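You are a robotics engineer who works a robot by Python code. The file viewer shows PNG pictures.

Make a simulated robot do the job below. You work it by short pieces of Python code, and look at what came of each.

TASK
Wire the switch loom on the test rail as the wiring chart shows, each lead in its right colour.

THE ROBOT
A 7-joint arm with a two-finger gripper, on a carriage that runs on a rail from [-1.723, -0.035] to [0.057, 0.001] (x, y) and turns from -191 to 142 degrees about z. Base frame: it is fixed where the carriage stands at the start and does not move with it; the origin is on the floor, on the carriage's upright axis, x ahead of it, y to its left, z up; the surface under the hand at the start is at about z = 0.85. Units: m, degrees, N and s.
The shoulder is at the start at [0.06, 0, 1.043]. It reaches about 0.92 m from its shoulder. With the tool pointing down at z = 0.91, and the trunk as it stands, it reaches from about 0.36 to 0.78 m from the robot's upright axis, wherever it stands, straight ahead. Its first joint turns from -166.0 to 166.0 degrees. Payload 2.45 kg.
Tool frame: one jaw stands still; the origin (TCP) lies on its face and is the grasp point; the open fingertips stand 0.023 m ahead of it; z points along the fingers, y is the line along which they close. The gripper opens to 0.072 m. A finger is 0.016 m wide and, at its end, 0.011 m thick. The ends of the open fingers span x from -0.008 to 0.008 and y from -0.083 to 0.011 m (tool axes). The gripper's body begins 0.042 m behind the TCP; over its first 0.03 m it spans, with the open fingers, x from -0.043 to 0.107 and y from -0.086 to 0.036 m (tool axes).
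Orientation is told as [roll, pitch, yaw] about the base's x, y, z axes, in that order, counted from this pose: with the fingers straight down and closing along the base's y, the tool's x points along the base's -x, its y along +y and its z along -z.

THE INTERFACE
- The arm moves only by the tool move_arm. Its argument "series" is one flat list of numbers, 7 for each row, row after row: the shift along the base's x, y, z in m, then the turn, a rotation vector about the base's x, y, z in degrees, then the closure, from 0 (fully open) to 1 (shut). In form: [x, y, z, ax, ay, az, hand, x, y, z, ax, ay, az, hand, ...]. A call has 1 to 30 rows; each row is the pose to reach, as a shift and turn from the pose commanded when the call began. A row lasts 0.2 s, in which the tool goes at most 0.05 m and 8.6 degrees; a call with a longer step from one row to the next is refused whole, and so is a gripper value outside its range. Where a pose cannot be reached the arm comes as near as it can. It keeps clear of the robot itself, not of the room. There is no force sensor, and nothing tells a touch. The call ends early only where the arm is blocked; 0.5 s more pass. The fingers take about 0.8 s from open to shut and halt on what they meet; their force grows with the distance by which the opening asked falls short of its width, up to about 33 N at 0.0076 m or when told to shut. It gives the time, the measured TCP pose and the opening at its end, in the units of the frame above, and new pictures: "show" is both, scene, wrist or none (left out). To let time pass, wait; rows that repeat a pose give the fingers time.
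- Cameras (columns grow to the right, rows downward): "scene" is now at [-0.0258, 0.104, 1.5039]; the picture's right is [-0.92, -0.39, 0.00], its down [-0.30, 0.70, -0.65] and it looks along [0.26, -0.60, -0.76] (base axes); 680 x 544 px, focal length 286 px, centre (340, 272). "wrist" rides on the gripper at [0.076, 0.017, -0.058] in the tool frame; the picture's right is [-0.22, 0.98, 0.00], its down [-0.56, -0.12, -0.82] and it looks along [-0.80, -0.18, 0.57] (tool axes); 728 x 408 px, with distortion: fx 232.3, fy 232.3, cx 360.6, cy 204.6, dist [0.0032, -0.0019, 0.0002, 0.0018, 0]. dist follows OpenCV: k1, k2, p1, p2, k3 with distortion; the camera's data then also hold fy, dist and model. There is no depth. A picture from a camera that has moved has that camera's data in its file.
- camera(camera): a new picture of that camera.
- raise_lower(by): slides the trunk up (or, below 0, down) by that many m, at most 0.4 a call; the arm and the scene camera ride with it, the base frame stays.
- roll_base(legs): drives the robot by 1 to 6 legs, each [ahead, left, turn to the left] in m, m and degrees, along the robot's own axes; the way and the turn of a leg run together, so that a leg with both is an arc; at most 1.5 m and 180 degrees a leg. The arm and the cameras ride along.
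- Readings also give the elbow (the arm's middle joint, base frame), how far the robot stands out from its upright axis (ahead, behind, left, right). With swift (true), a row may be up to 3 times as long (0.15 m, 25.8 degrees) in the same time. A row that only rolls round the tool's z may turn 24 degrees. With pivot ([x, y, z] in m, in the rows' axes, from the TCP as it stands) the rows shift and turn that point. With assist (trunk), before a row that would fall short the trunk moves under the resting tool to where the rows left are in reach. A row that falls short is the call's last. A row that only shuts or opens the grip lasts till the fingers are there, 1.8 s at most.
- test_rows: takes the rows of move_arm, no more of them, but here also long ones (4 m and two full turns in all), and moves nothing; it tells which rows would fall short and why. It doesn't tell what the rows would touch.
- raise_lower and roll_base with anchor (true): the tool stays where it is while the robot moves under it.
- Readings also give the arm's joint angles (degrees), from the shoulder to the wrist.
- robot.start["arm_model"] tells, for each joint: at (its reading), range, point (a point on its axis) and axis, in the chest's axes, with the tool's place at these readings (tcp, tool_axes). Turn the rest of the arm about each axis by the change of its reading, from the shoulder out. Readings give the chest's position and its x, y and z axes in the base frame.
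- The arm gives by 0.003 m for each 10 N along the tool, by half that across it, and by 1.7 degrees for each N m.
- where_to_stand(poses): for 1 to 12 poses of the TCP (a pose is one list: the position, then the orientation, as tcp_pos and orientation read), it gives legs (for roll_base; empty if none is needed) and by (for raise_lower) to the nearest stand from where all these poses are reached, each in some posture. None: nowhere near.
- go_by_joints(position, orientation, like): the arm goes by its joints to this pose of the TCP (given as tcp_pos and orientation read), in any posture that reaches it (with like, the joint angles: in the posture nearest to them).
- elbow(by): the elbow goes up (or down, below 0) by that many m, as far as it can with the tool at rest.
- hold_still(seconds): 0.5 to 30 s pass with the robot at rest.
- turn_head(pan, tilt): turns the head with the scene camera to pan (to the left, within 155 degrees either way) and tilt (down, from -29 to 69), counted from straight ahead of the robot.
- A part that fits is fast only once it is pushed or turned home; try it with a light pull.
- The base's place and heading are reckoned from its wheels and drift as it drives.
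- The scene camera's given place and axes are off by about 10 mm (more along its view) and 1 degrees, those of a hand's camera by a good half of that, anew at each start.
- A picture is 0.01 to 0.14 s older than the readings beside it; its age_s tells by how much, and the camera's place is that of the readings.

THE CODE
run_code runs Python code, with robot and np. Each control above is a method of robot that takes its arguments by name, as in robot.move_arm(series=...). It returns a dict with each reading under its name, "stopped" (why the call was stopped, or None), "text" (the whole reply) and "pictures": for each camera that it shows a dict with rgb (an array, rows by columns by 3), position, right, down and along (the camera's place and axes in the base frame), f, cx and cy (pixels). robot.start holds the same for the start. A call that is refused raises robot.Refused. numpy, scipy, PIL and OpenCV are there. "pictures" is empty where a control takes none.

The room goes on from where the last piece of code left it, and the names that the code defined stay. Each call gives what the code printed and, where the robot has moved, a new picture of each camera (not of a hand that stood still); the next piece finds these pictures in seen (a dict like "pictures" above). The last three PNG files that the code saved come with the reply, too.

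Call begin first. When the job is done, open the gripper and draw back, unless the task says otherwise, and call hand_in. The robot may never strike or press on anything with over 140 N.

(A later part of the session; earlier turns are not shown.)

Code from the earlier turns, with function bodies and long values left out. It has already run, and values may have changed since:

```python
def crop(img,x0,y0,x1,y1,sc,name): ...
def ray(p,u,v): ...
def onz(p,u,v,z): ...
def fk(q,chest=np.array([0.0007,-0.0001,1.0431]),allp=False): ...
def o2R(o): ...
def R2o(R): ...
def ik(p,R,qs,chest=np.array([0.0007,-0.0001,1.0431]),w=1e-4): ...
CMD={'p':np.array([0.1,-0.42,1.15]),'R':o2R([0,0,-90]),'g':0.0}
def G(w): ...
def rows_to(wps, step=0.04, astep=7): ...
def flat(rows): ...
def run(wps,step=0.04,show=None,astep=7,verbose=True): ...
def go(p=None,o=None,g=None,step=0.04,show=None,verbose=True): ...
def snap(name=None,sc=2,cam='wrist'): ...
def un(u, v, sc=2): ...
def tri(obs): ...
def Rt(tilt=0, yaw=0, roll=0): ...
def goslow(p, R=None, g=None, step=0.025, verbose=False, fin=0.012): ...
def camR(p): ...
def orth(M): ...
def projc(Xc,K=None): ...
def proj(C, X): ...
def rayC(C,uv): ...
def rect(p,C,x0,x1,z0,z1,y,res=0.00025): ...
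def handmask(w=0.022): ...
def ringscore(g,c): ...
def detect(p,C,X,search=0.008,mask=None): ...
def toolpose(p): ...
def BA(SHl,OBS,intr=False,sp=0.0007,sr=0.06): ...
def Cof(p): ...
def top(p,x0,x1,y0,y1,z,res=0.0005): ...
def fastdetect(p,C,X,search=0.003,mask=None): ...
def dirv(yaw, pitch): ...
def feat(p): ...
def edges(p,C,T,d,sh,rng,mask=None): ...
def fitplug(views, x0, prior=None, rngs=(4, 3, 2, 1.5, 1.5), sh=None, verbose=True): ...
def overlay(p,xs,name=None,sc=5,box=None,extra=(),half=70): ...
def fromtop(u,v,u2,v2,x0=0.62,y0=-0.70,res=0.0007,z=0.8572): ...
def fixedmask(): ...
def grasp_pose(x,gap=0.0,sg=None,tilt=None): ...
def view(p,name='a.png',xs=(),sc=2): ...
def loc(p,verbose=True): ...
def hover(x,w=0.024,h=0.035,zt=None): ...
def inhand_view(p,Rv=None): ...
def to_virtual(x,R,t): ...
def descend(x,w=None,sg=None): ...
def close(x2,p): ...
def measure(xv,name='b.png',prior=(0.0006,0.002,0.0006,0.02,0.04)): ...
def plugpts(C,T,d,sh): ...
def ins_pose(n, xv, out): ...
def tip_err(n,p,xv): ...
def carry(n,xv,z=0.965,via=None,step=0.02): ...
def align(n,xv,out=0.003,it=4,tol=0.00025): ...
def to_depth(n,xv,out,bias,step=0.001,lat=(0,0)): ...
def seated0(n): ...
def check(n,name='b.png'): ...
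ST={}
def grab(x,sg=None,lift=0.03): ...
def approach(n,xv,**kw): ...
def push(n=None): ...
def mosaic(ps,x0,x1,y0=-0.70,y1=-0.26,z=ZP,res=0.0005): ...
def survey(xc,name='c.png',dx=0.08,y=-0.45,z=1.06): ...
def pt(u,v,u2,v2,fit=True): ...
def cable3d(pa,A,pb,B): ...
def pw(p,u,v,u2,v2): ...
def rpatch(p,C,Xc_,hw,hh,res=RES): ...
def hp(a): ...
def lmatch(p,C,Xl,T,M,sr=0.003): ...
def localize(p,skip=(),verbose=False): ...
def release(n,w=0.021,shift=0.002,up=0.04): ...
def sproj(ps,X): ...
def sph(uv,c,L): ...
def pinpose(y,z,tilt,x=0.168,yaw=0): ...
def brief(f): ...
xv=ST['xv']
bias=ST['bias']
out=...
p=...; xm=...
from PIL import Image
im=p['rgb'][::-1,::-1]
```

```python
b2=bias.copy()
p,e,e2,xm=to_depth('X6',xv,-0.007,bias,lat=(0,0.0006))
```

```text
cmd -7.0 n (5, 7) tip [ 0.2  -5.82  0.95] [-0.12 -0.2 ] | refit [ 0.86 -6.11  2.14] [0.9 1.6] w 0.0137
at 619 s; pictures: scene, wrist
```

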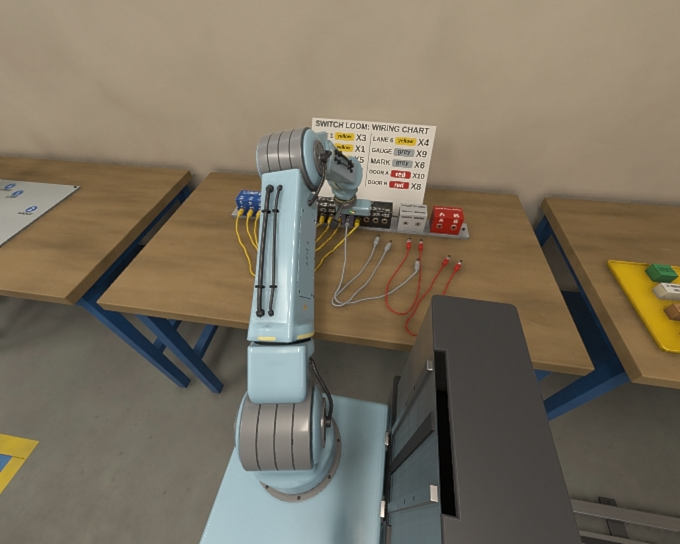

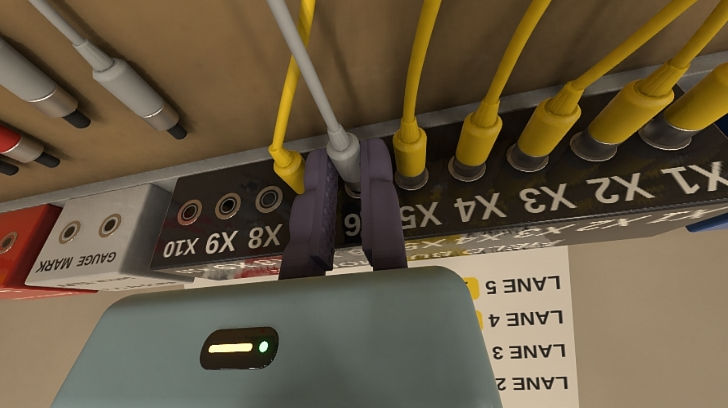

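```python
bias=bias+np.array([0,0,0.0008]); ST['bias']=bias
last=e[1]
for d in (-0.012,-0.0145,-0.016):
    p,e,e2,xm=to_depth('X6',xv,d,bias,step=0.0015)
    if e[1]-last>-0.0003: break
    last=e[1]
overlay(inhand_view(p),[xm],'b.png',8,half=45)
```

```text
cmd -12.0 n (5, 7) tip [ 0.18 -7.73  0.87] [-0.26 -0.24] | refit [ 0.25 -8.    0.86] [-0.1 -0.1] w 0.0137
cmd -14.5 n (5, 8) tip [  0.12 -11.16   0.77] [-0.19 -0.27] | refit [  0.64 -11.9    1.93] [0.9 2.2] w 0.0137
cmd -16.0 n (5, 8) tip [  0.09 -12.     0.71] [-0.21 -0.17] | refit [  0.23 -12.46   0.88] [0.2 0.4] w 0.0137
at 621 s; pictures: scene, wrist, b.png
```

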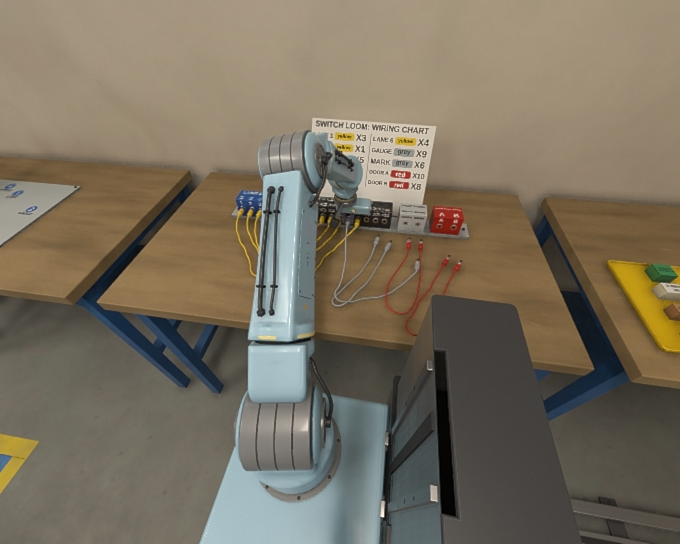

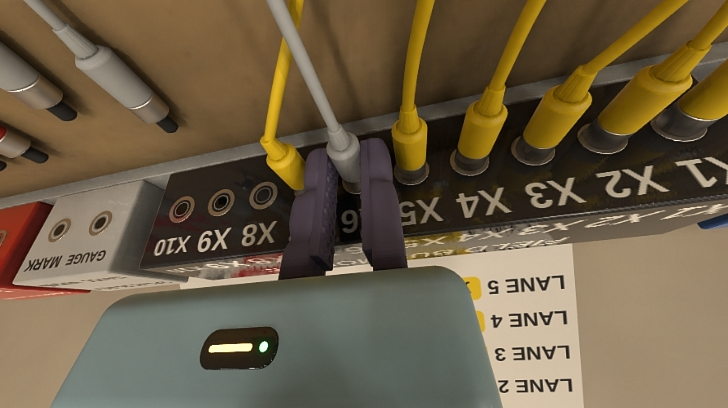

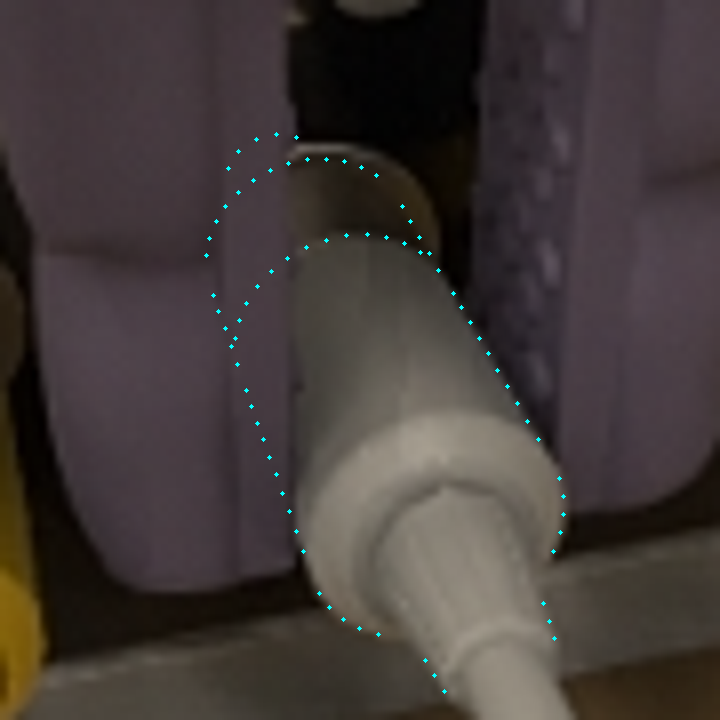

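```python
p,e,e2,xm=to_depth('X6',xv,-0.0175,bias,step=0.0015)
d1=e[1]
p,e,e2,xm=to_depth('X6',xv,d1+0.0016,bias,step=0.002)
print('pull moved',(e[1]-d1)*1000)
t,R=ins_pose('X6',xv,d1)
print(np.round(t+bias-CMD['p'],4))
```

```text
cmd -17.5 n (5, 8) tip [  0.06 -12.01   0.69] [-0.21 -0.24] | refit [  1.13 -12.84   3.6 ] [1.9 5.3] w 0.0137
cmd -10.4 n (5, 8) tip [  0.06 -12.04   0.75] [0.01 0.31] | refit [  0.18 -12.36   0.54] [0.4 0.3] w 0.0137
pull moved -0.02409507577855706
[-0.0017 -0.0013  0.0001]
at 623 s; pictures: scene, wrist
```

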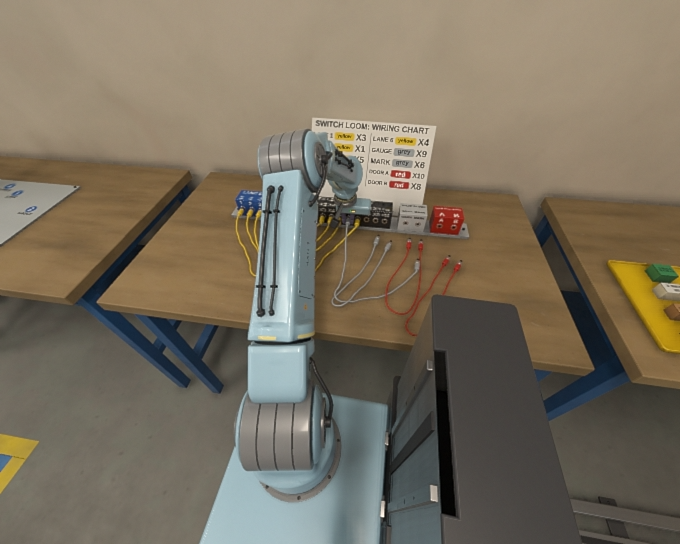

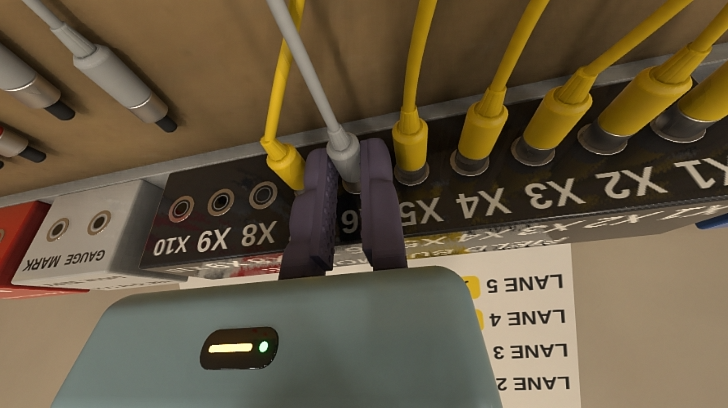

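```python
bias=np.array([-0.0008,0.00015,-0.0012]); ST['bias']=bias; ST['d']=d1
t,R=ins_pose('X6',xv,d1-0.003)
run([(t-bias,R,1.0,0.002)])
release('X6',w=0.018,shift=0.002); check('X6'); survey(-0.06,dx=0.12)
```

```text
tcp [0.1216, -0.6526, 0.9173] err mm [-0.6  2.8  0.1] [0.2, -10.7, -89.1] w 0.0137 q [79.4, 52.6, -17.3, 76.8, 7.6, 49.6, -26.9]
tcp [0.1239, -0.6429, 0.9588] err mm [-0.  -0.2  1.6] [0.2, -10.8, -89.1] w 0.0178 q [78.4, 48.2, -18.4, 78.1, 5.5, 53.1, -27.3]
check X6 n (5, 9) [ 1.000e-02 -1.159e+01  1.100e-01] [ 1.3 -1. ]
at 633 s; pictures: scene, wrist, b.png, c.png
```

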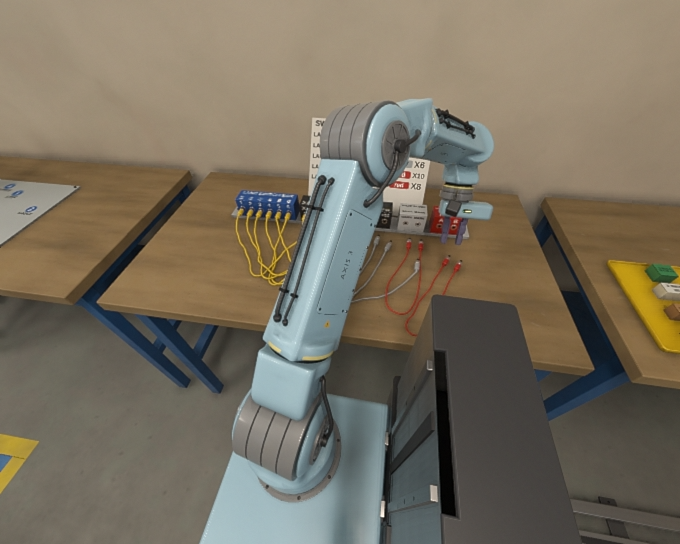

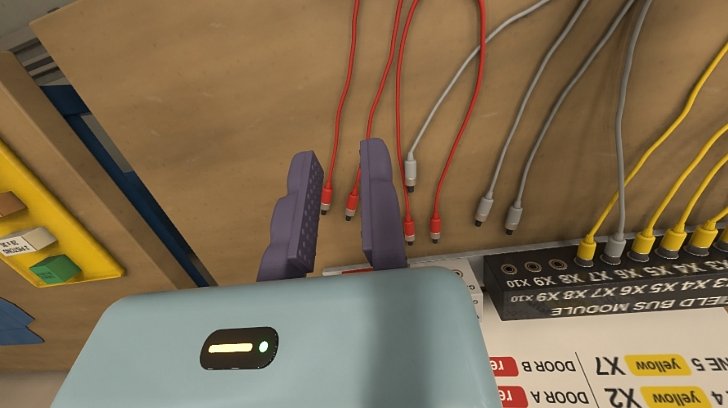

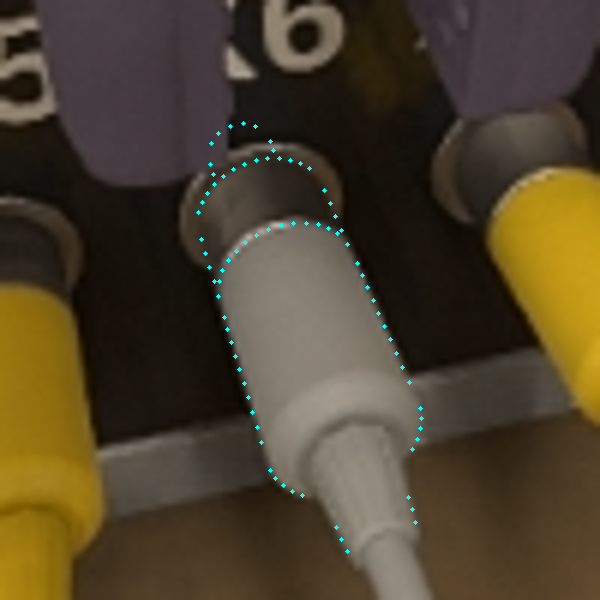

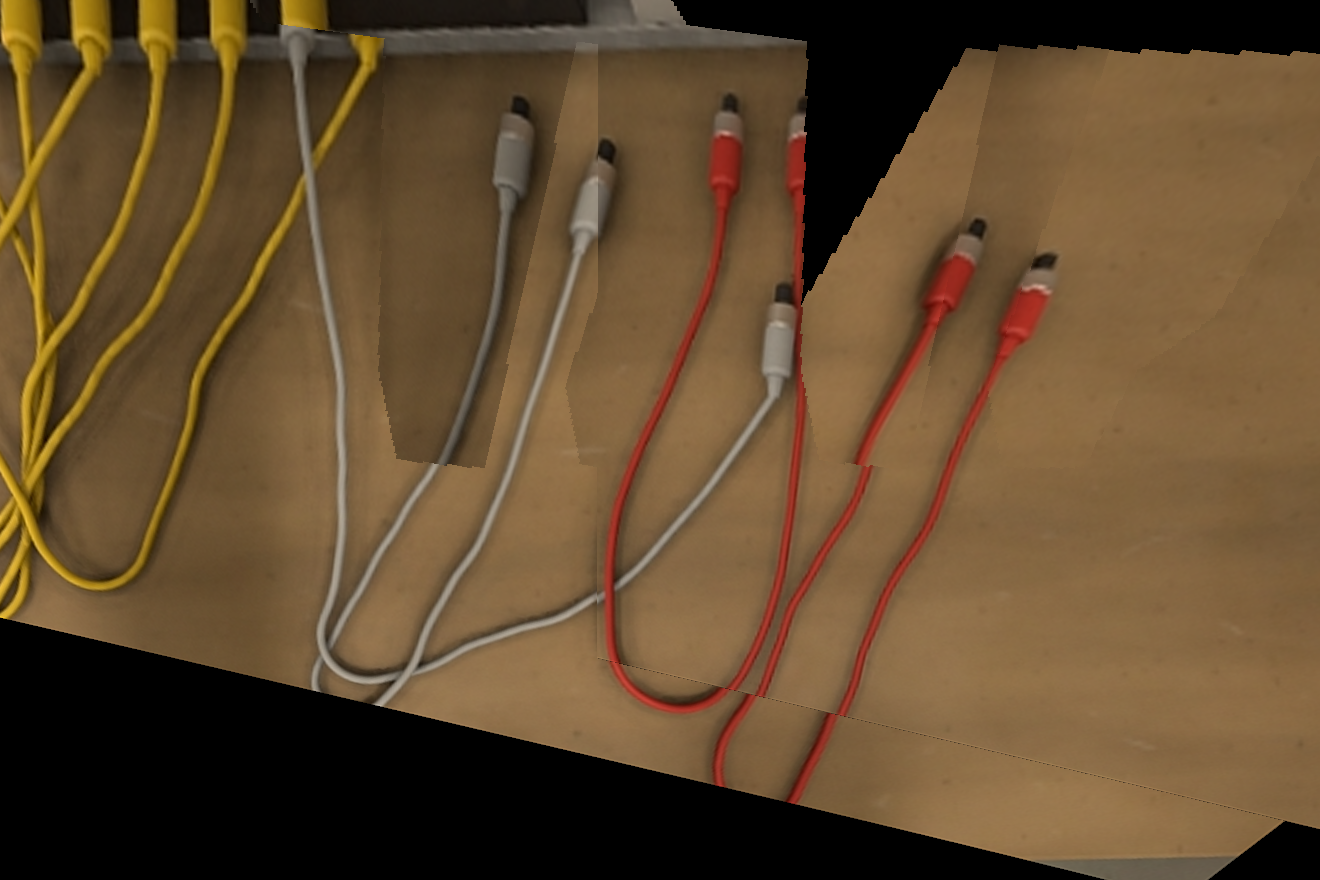

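```python
x=pt(730,95,722,205); print(np.round(x,4))
for nm,a in dict(G1a=(521,97,510,205),G1b=(608,140,583,245),G2b=(785,283,775,390),R2a=(980,220,935,315),R2b=(1048,255,1012,348)).items(): print(nm,np.round(pt(*a),4))
x,p=hover(x,w=0.021)
```

```text
plug tip [-0.0951 -0.6504  0.8565] yaw,pitch [-4.5  0.7] n 74 med px 0.11
[-0.0951 -0.6504  0.8565 -0.0792  0.0117]
plug tip [ 0.0094 -0.6497  0.8564] yaw,pitch [-8.2 -0.1] n 71 med px 0.11
G1a [ 0.0094 -0.6497  0.8564 -0.143  -0.002 ]
plug tip [-0.0339 -0.6278  0.8564] yaw,pitch [-15.7  -0.8] n 144 med px 0.21
G1b [-0.0339 -0.6278  0.8564 -0.2744 -0.0145]
plug tip [-0.1219 -0.5576  0.8553] yaw,pitch [-5.2 -1. ] n 123 med px 0.19
G2b [-0.1219 -0.5576  0.8553 -0.09   -0.0177]
plug tip [-0.2194 -0.588   0.8562] yaw,pitch [-24.8  -0.2] n 136 med px 0.28
R2a [-0.2194 -0.588   0.8562 -0.4333 -0.0032]
plug tip [-0.2544 -0.5721  0.8557] yaw,pitch [-24.7   0.1] n 107 med px 0.18
R2b [-0.2544 -0.5721  0.8557 -0.4316  0.0019]
loc (4, 3) res 0.07 tool-cmd mm [-0.71 -0.37  1.18]
plug tip [-0.0956 -0.651   0.856 ] yaw,pitch [-4.5  0.5] n 71 med px 0.1
at 638 s; pictures: scene, wrist, a.png, b.png
```

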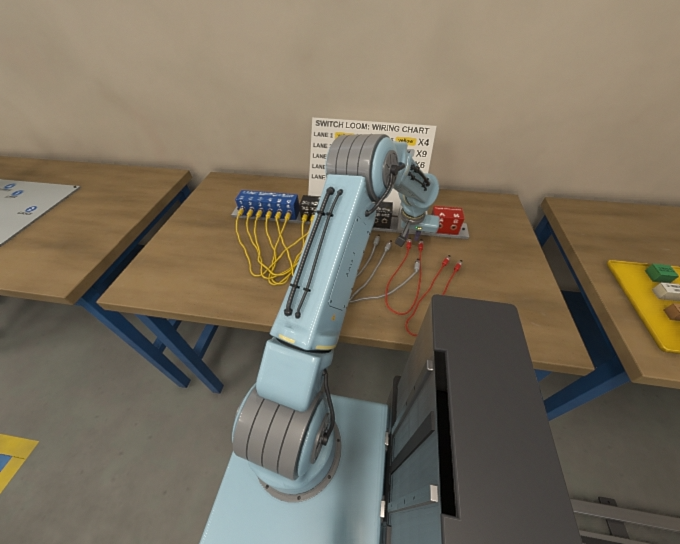

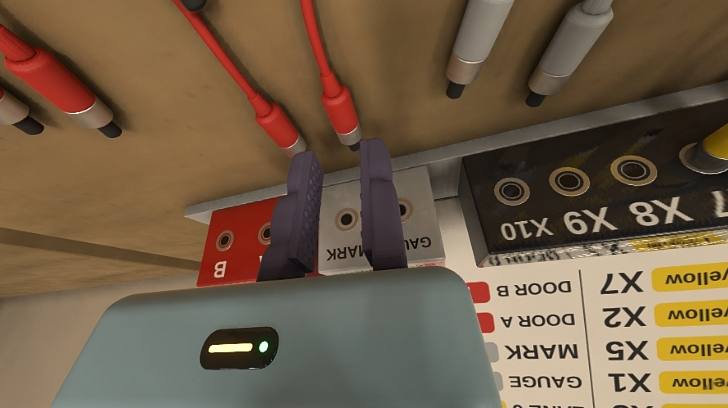

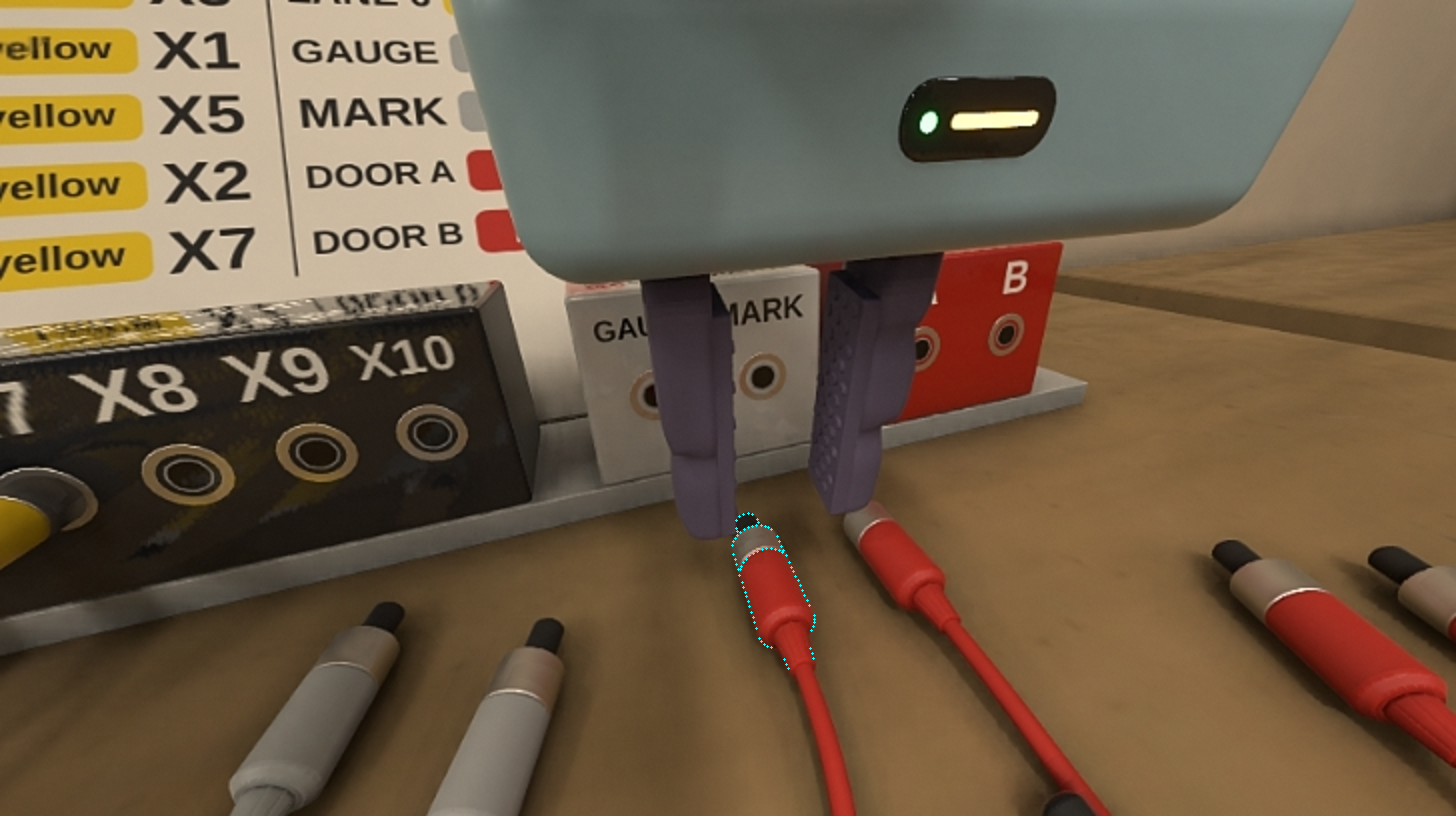

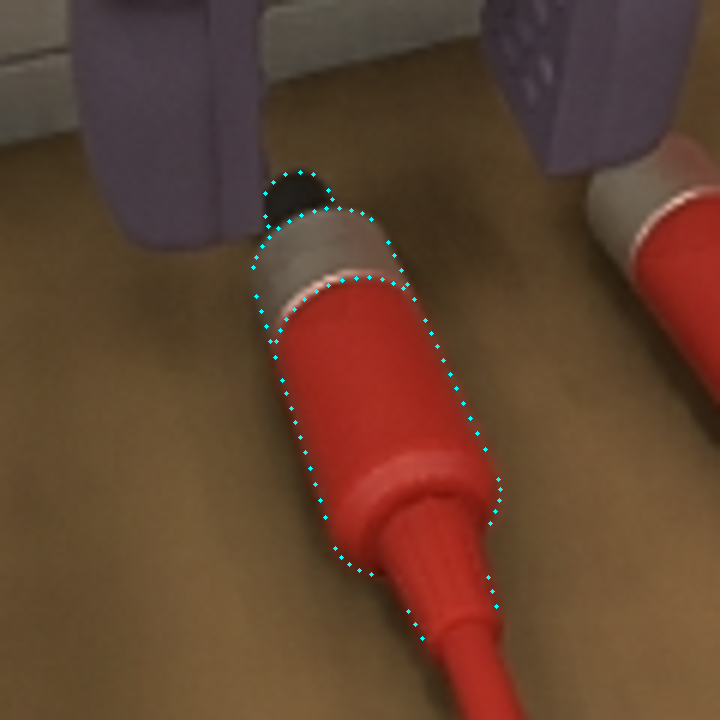

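```python
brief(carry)
xv=grab(x)
if xv is not None: approach('X8',xv,z=0.93,step=0.015)
```

```text
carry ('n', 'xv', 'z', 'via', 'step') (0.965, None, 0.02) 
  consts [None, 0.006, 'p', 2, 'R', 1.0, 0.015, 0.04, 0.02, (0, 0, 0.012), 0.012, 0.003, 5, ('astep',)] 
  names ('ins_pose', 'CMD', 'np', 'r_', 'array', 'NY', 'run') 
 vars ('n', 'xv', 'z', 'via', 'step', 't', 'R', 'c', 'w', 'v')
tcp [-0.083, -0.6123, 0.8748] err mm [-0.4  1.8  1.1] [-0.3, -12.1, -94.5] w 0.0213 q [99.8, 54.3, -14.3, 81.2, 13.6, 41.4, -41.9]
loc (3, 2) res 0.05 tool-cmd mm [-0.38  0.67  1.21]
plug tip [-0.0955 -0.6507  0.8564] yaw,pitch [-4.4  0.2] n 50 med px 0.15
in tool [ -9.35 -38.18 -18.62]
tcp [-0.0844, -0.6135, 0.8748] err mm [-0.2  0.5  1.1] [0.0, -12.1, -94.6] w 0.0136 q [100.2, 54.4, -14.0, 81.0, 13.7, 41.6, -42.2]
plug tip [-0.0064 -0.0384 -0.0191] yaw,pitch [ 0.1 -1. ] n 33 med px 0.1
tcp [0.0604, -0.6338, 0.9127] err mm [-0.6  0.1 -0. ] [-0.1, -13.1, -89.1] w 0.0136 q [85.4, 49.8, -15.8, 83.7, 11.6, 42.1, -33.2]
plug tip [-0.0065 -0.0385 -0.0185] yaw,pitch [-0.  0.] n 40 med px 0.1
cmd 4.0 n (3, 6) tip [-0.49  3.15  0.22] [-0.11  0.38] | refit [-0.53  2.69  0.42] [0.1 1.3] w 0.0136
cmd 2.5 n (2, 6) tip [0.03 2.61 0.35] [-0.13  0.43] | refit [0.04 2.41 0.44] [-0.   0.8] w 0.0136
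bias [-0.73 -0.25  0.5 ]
at 649 s; pictures: scene, wrist, b.png, a.png
```

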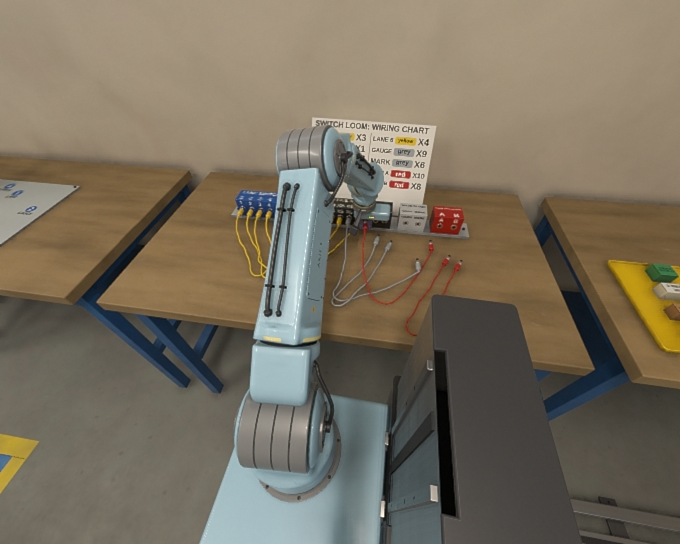

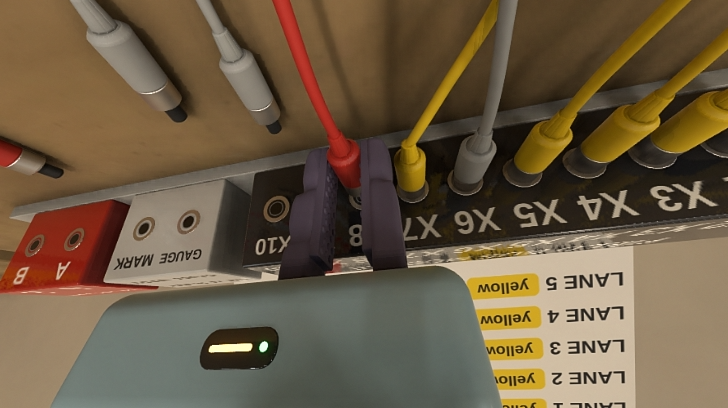

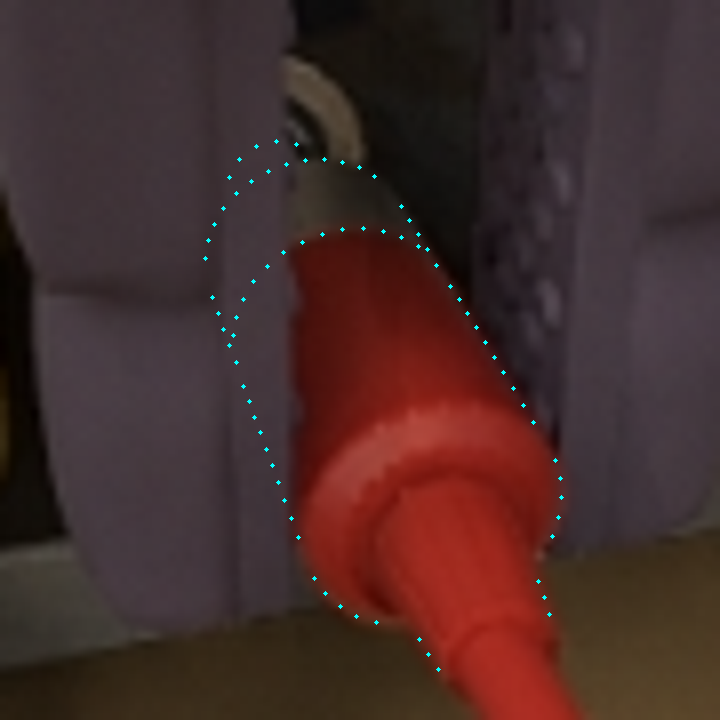

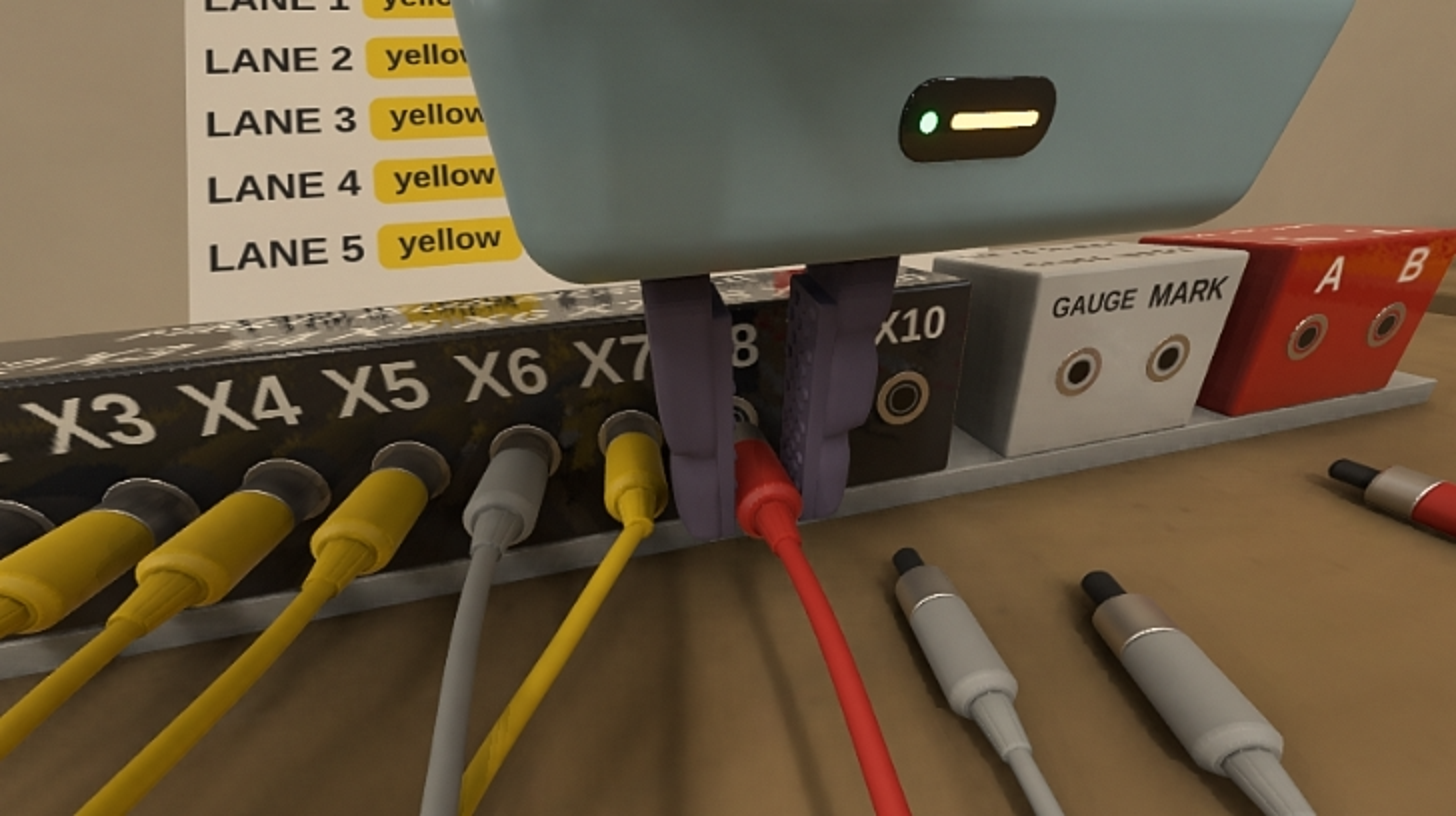

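```python
if push(): release('X8',w=0.021,shift=0.002); check('X8'); survey(-0.05,dx=0.12)
```

```text
cmd -4.5 n (3, 6) tip [-0.15 -2.6  -0.48] [-0.21  0.39] | refit [-0.2  -2.93 -0.25] [-0.2  1.1] w 0.0136
cmd -12.0 n (3, 6) tip [-0.15 -8.27 -0.51] [-0.23 -0.33] | refit [-0.18 -8.92 -0.07] [0.  1.1] w 0.0136
cmd -15.5 n (3, 7) tip [ -0.19 -12.44  -0.52] [-0.03 -0.27] | refit [ -0.24 -12.34  -0.42] [-0.2 -0.3] w 0.0136
cmd -17.0 n (4, 7) tip [ -0.19 -12.59  -0.53] [-0.05 -0.32] | refit [ -0.11 -12.53  -0.41] [-0.1 -0.2] w 0.0136
cmd -11.0 n (4, 7) tip [ -0.17 -12.6   -0.48] [0.1  0.22] | refit [ -0.19 -12.64  -0.44] [0.  0.3] w 0.0136
pull test moved mm -0.01
tcp [0.065, -0.6424, 0.954] err mm [1.  0.4 1.6] [-0.2, -12.0, -88.8] w 0.0203 q [84.0, 48.2, -17.8, 79.1, 7.3, 51.0, -33.0]
check X8 n (4, 7) [ -0.13 -12.46  -0.51] [1.1 0. ]
at 665 s; pictures: scene, wrist, b.png, c.png
```

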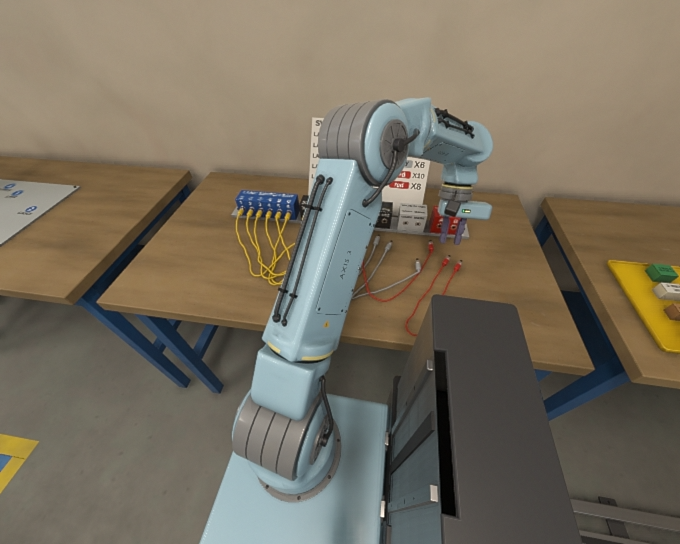

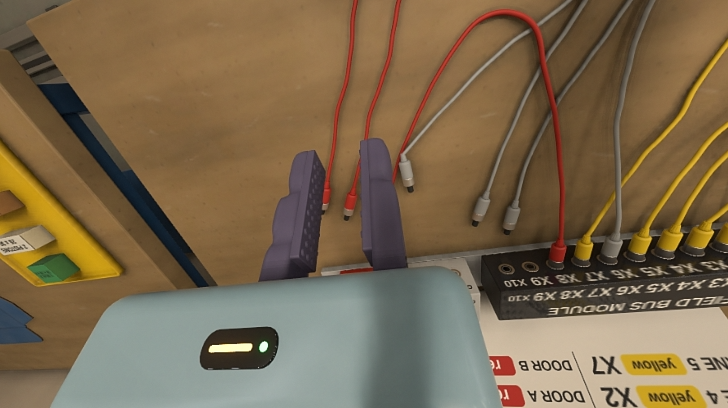

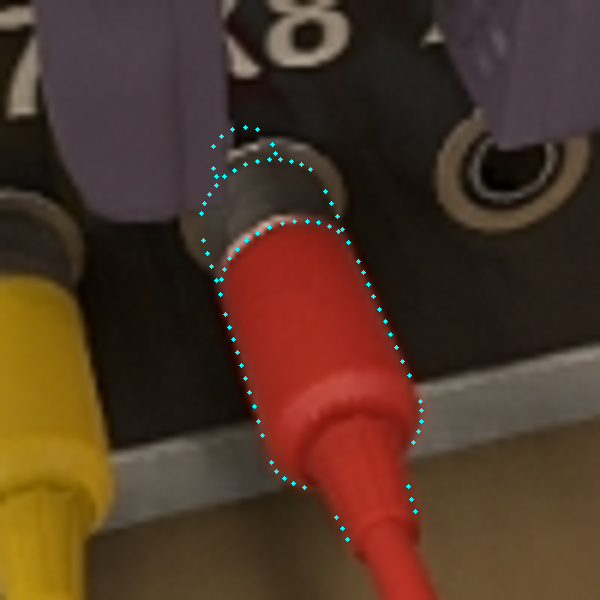

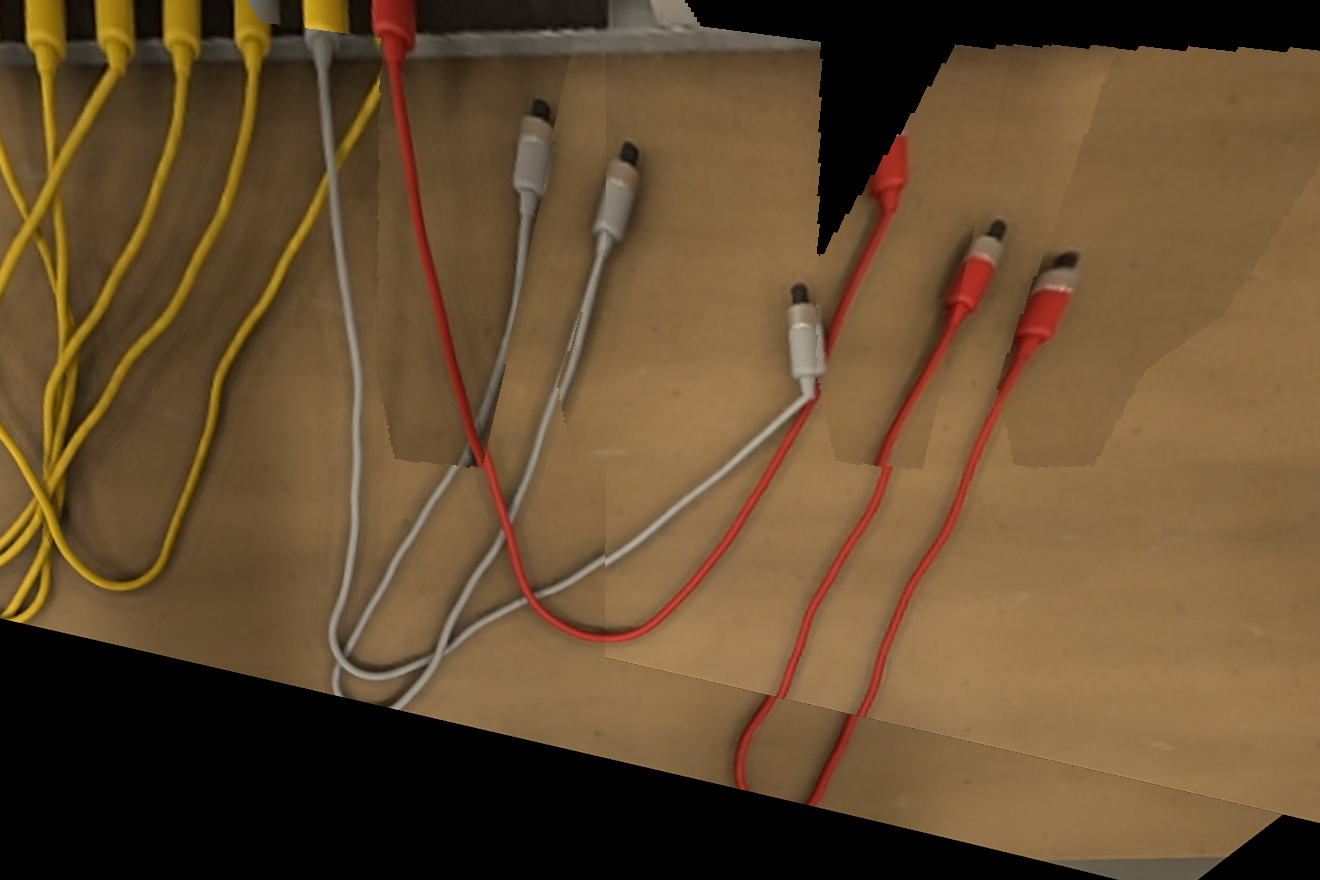

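```python
x=pt(542,100,528,210)
x,p=hover(x,w=0.021)
```

```text
plug tip [ 0.0092 -0.6484  0.8563] yaw,pitch [-8.3  0.1] n 100 med px 0.12
loc (3, 4) res 0.09 tool-cmd mm [-0.64 -0.53  0.07]
plug tip [ 0.0089 -0.6495  0.8564] yaw,pitch [-7.9 -0.1] n 68 med px 0.1
at 669 s; pictures: scene, wrist, a.png, b.png
```

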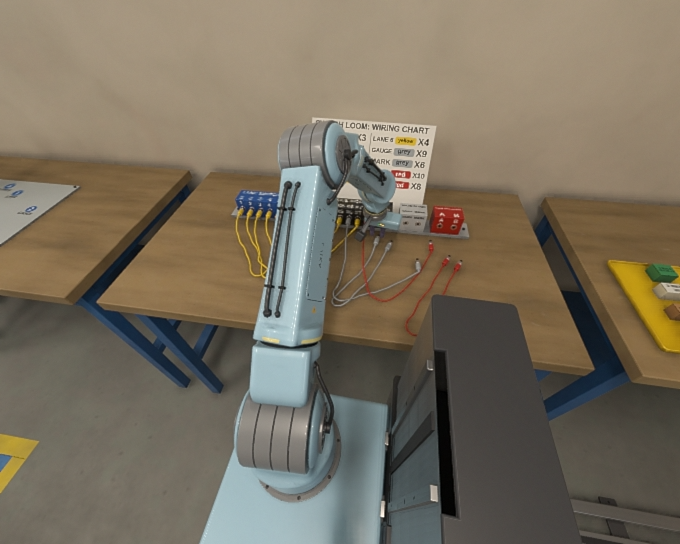

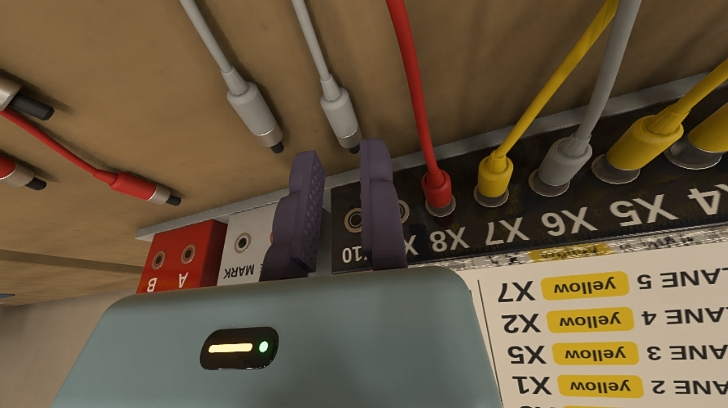

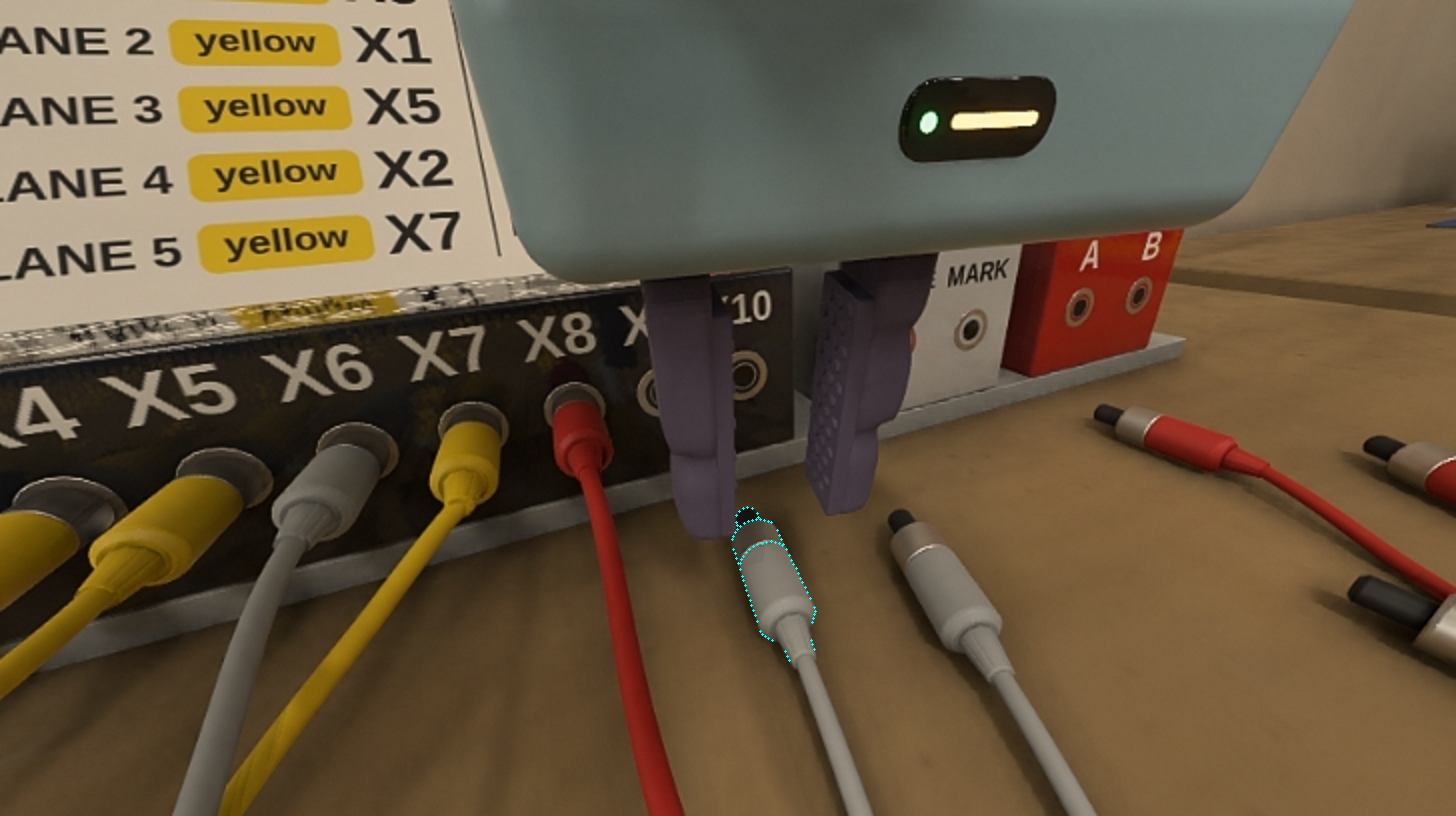

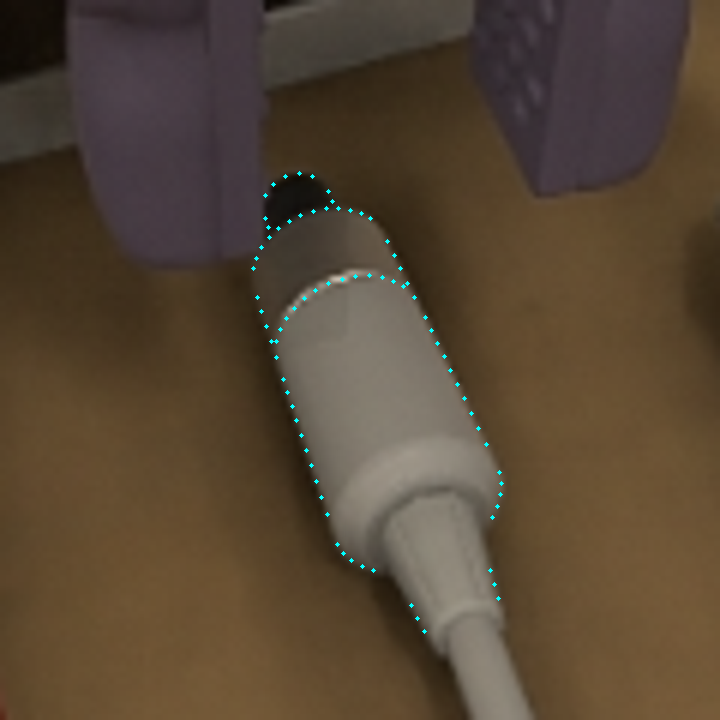

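```python
xv=grab(x)
if xv is not None: approach('X9',xv,z=0.92,step=0.015)
```

```text
tcp [0.0241, -0.6123, 0.8742] err mm [ 0.   1.1 -0.3] [-0.1, -12.1, -97.9] w 0.0203 q [87.0, 52.1, -17.8, 87.9, 17.1, 36.8, -29.8]
loc (0, 2) res 0.02 tool-cmd mm [-1.1   0.63  0.35]
plug tip [ 0.0087 -0.6493  0.8565] yaw,pitch [-8.1 -0.3] n 40 med px 0.1
in tool [ -9.01 -38.12 -18.47]
tcp [0.0222, -0.6133, 0.8747] err mm [-0.7 -0.   0.2] [0.0, -12.1, -97.9] w 0.0134 q [87.2, 52.1, -17.7, 87.7, 17.0, 37.0, -29.9]
plug tip [-0.0067 -0.0382 -0.0183] yaw,pitch [-0.4  0.2] n 33 med px 0.11
tcp [0.0323, -0.6366, 0.9128] err mm [ 1.3 -1.6  0.1] [-0.1, -12.2, -88.6] w 0.0134 q [88.2, 50.8, -16.0, 81.5, 11.0, 45.2, -37.0]
plug tip [-0.0067 -0.0383 -0.0182] yaw,pitch [-0.4  0.3] n 32 med px 0.09
cmd 4.0 n (4, 7) tip [0.22 4.26 0.6 ] [0.09 0.4 ] | refit [0.27 4.27 0.64] [-0.1  0.4] w 0.0134
cmd 2.5 n (4, 7) tip [-0.63  2.72 -0.54] [0.07 0.36] | refit [-0.61  2.68 -0.42] [-0.1  0.6] w 0.0134
bias [-0.05 -0.42  0.36]
at 679 s; pictures: scene, wrist, b.png, a.png
```

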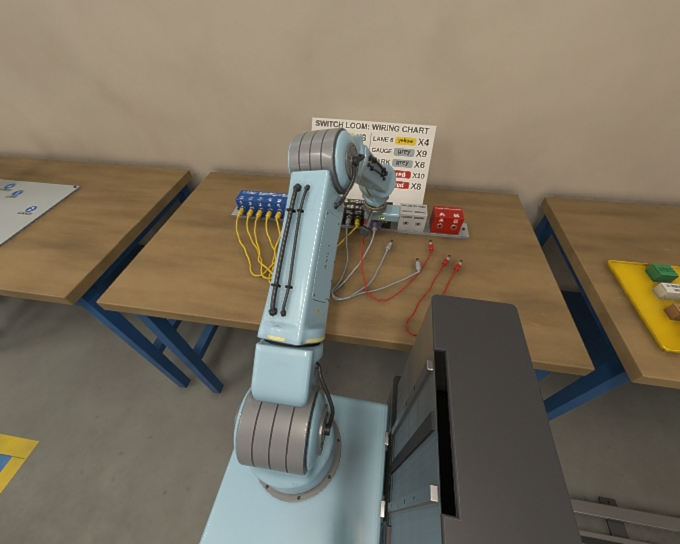

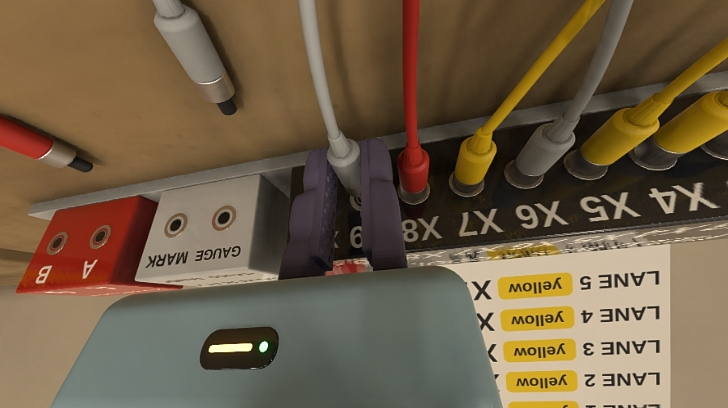

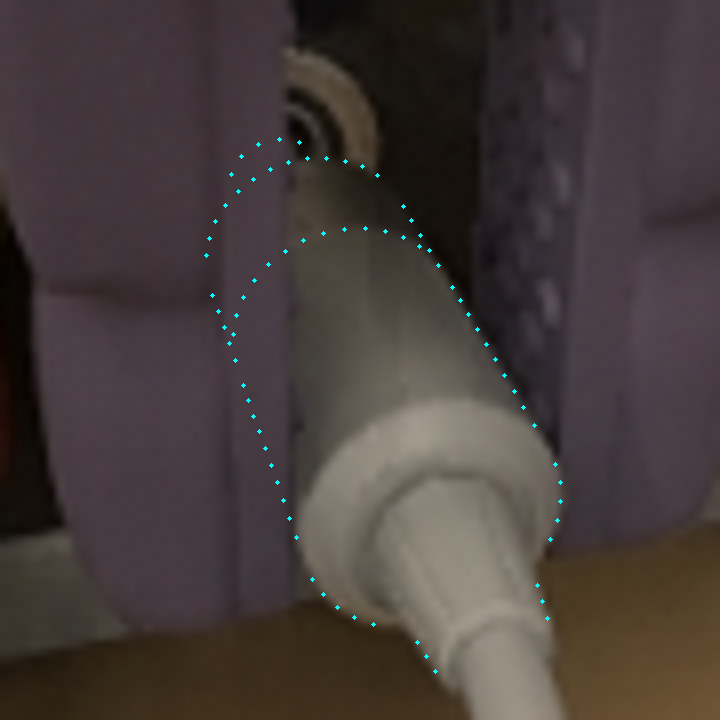

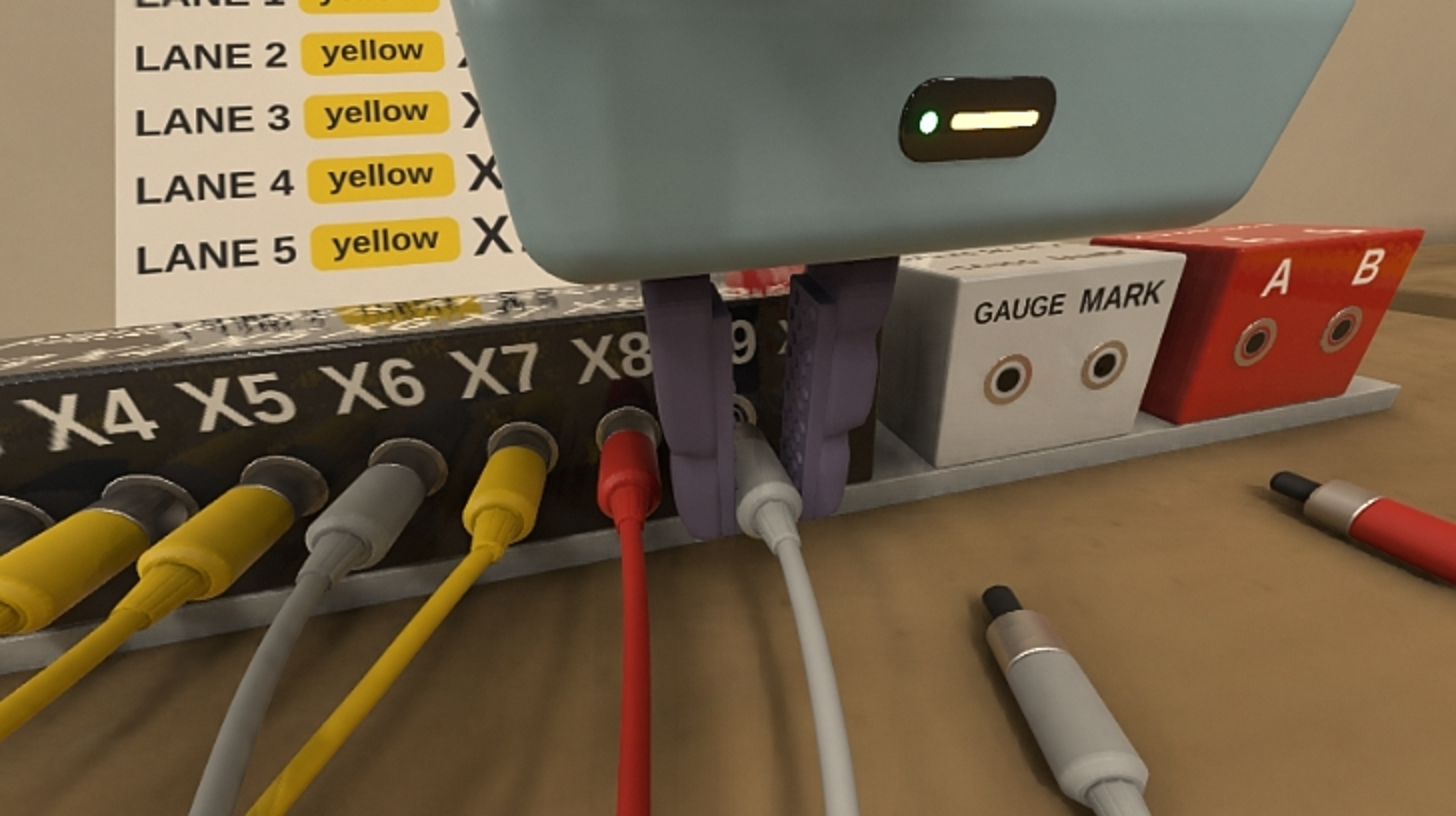

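```python
if push(): release('X9',w=0.021,shift=0.002); check('X9'); survey(-0.08,dx=0.13)
```

```text
cmd -4.5 n (4, 7) tip [-0.33 -2.95 -0.14] [0.15 0.32] | refit [-0.28 -3.16 -0.14] [0.1 0.5] w 0.0134
cmd -12.0 n (4, 6) tip [-0.33 -7.64 -0.13] [-0.09 -0.43] | refit [-0.38 -8.25 -0.08] [-0.1  0.4] w 0.0134
cmd -15.5 n (3, 6) tip [ -0.33 -11.96  -0.2 ] [-0.03 -0.4 ] | refit [ -0.51 -12.69  -0.39] [-0.2  0.2] w 0.0134
cmd -17.0 n (3, 6) tip [ -0.34 -12.17  -0.22] [-0.05 -0.49] | refit [ -0.56 -13.    -0.41] [-0.2  0.3] w 0.0134
cmd -10.6 n (3, 6) tip [ -0.3  -12.19  -0.14] [0.15 0.23] | refit [ -0.47 -12.82  -0.23] [0.  0.9] w 0.0134
pull test moved mm -0.02
tcp [0.0327, -0.6411, 0.9531] err mm [-0.6  2.   0.7] [0.1, -11.6, -88.7] w 0.02 q [87.5, 48.6, -17.4, 78.2, 7.8, 52.1, -37.1]
check X9 n (4, 8) [ -0.03 -12.31   0.11] [1.3 0.1]
at 695 s; pictures: scene, wrist, b.png, c.png
```

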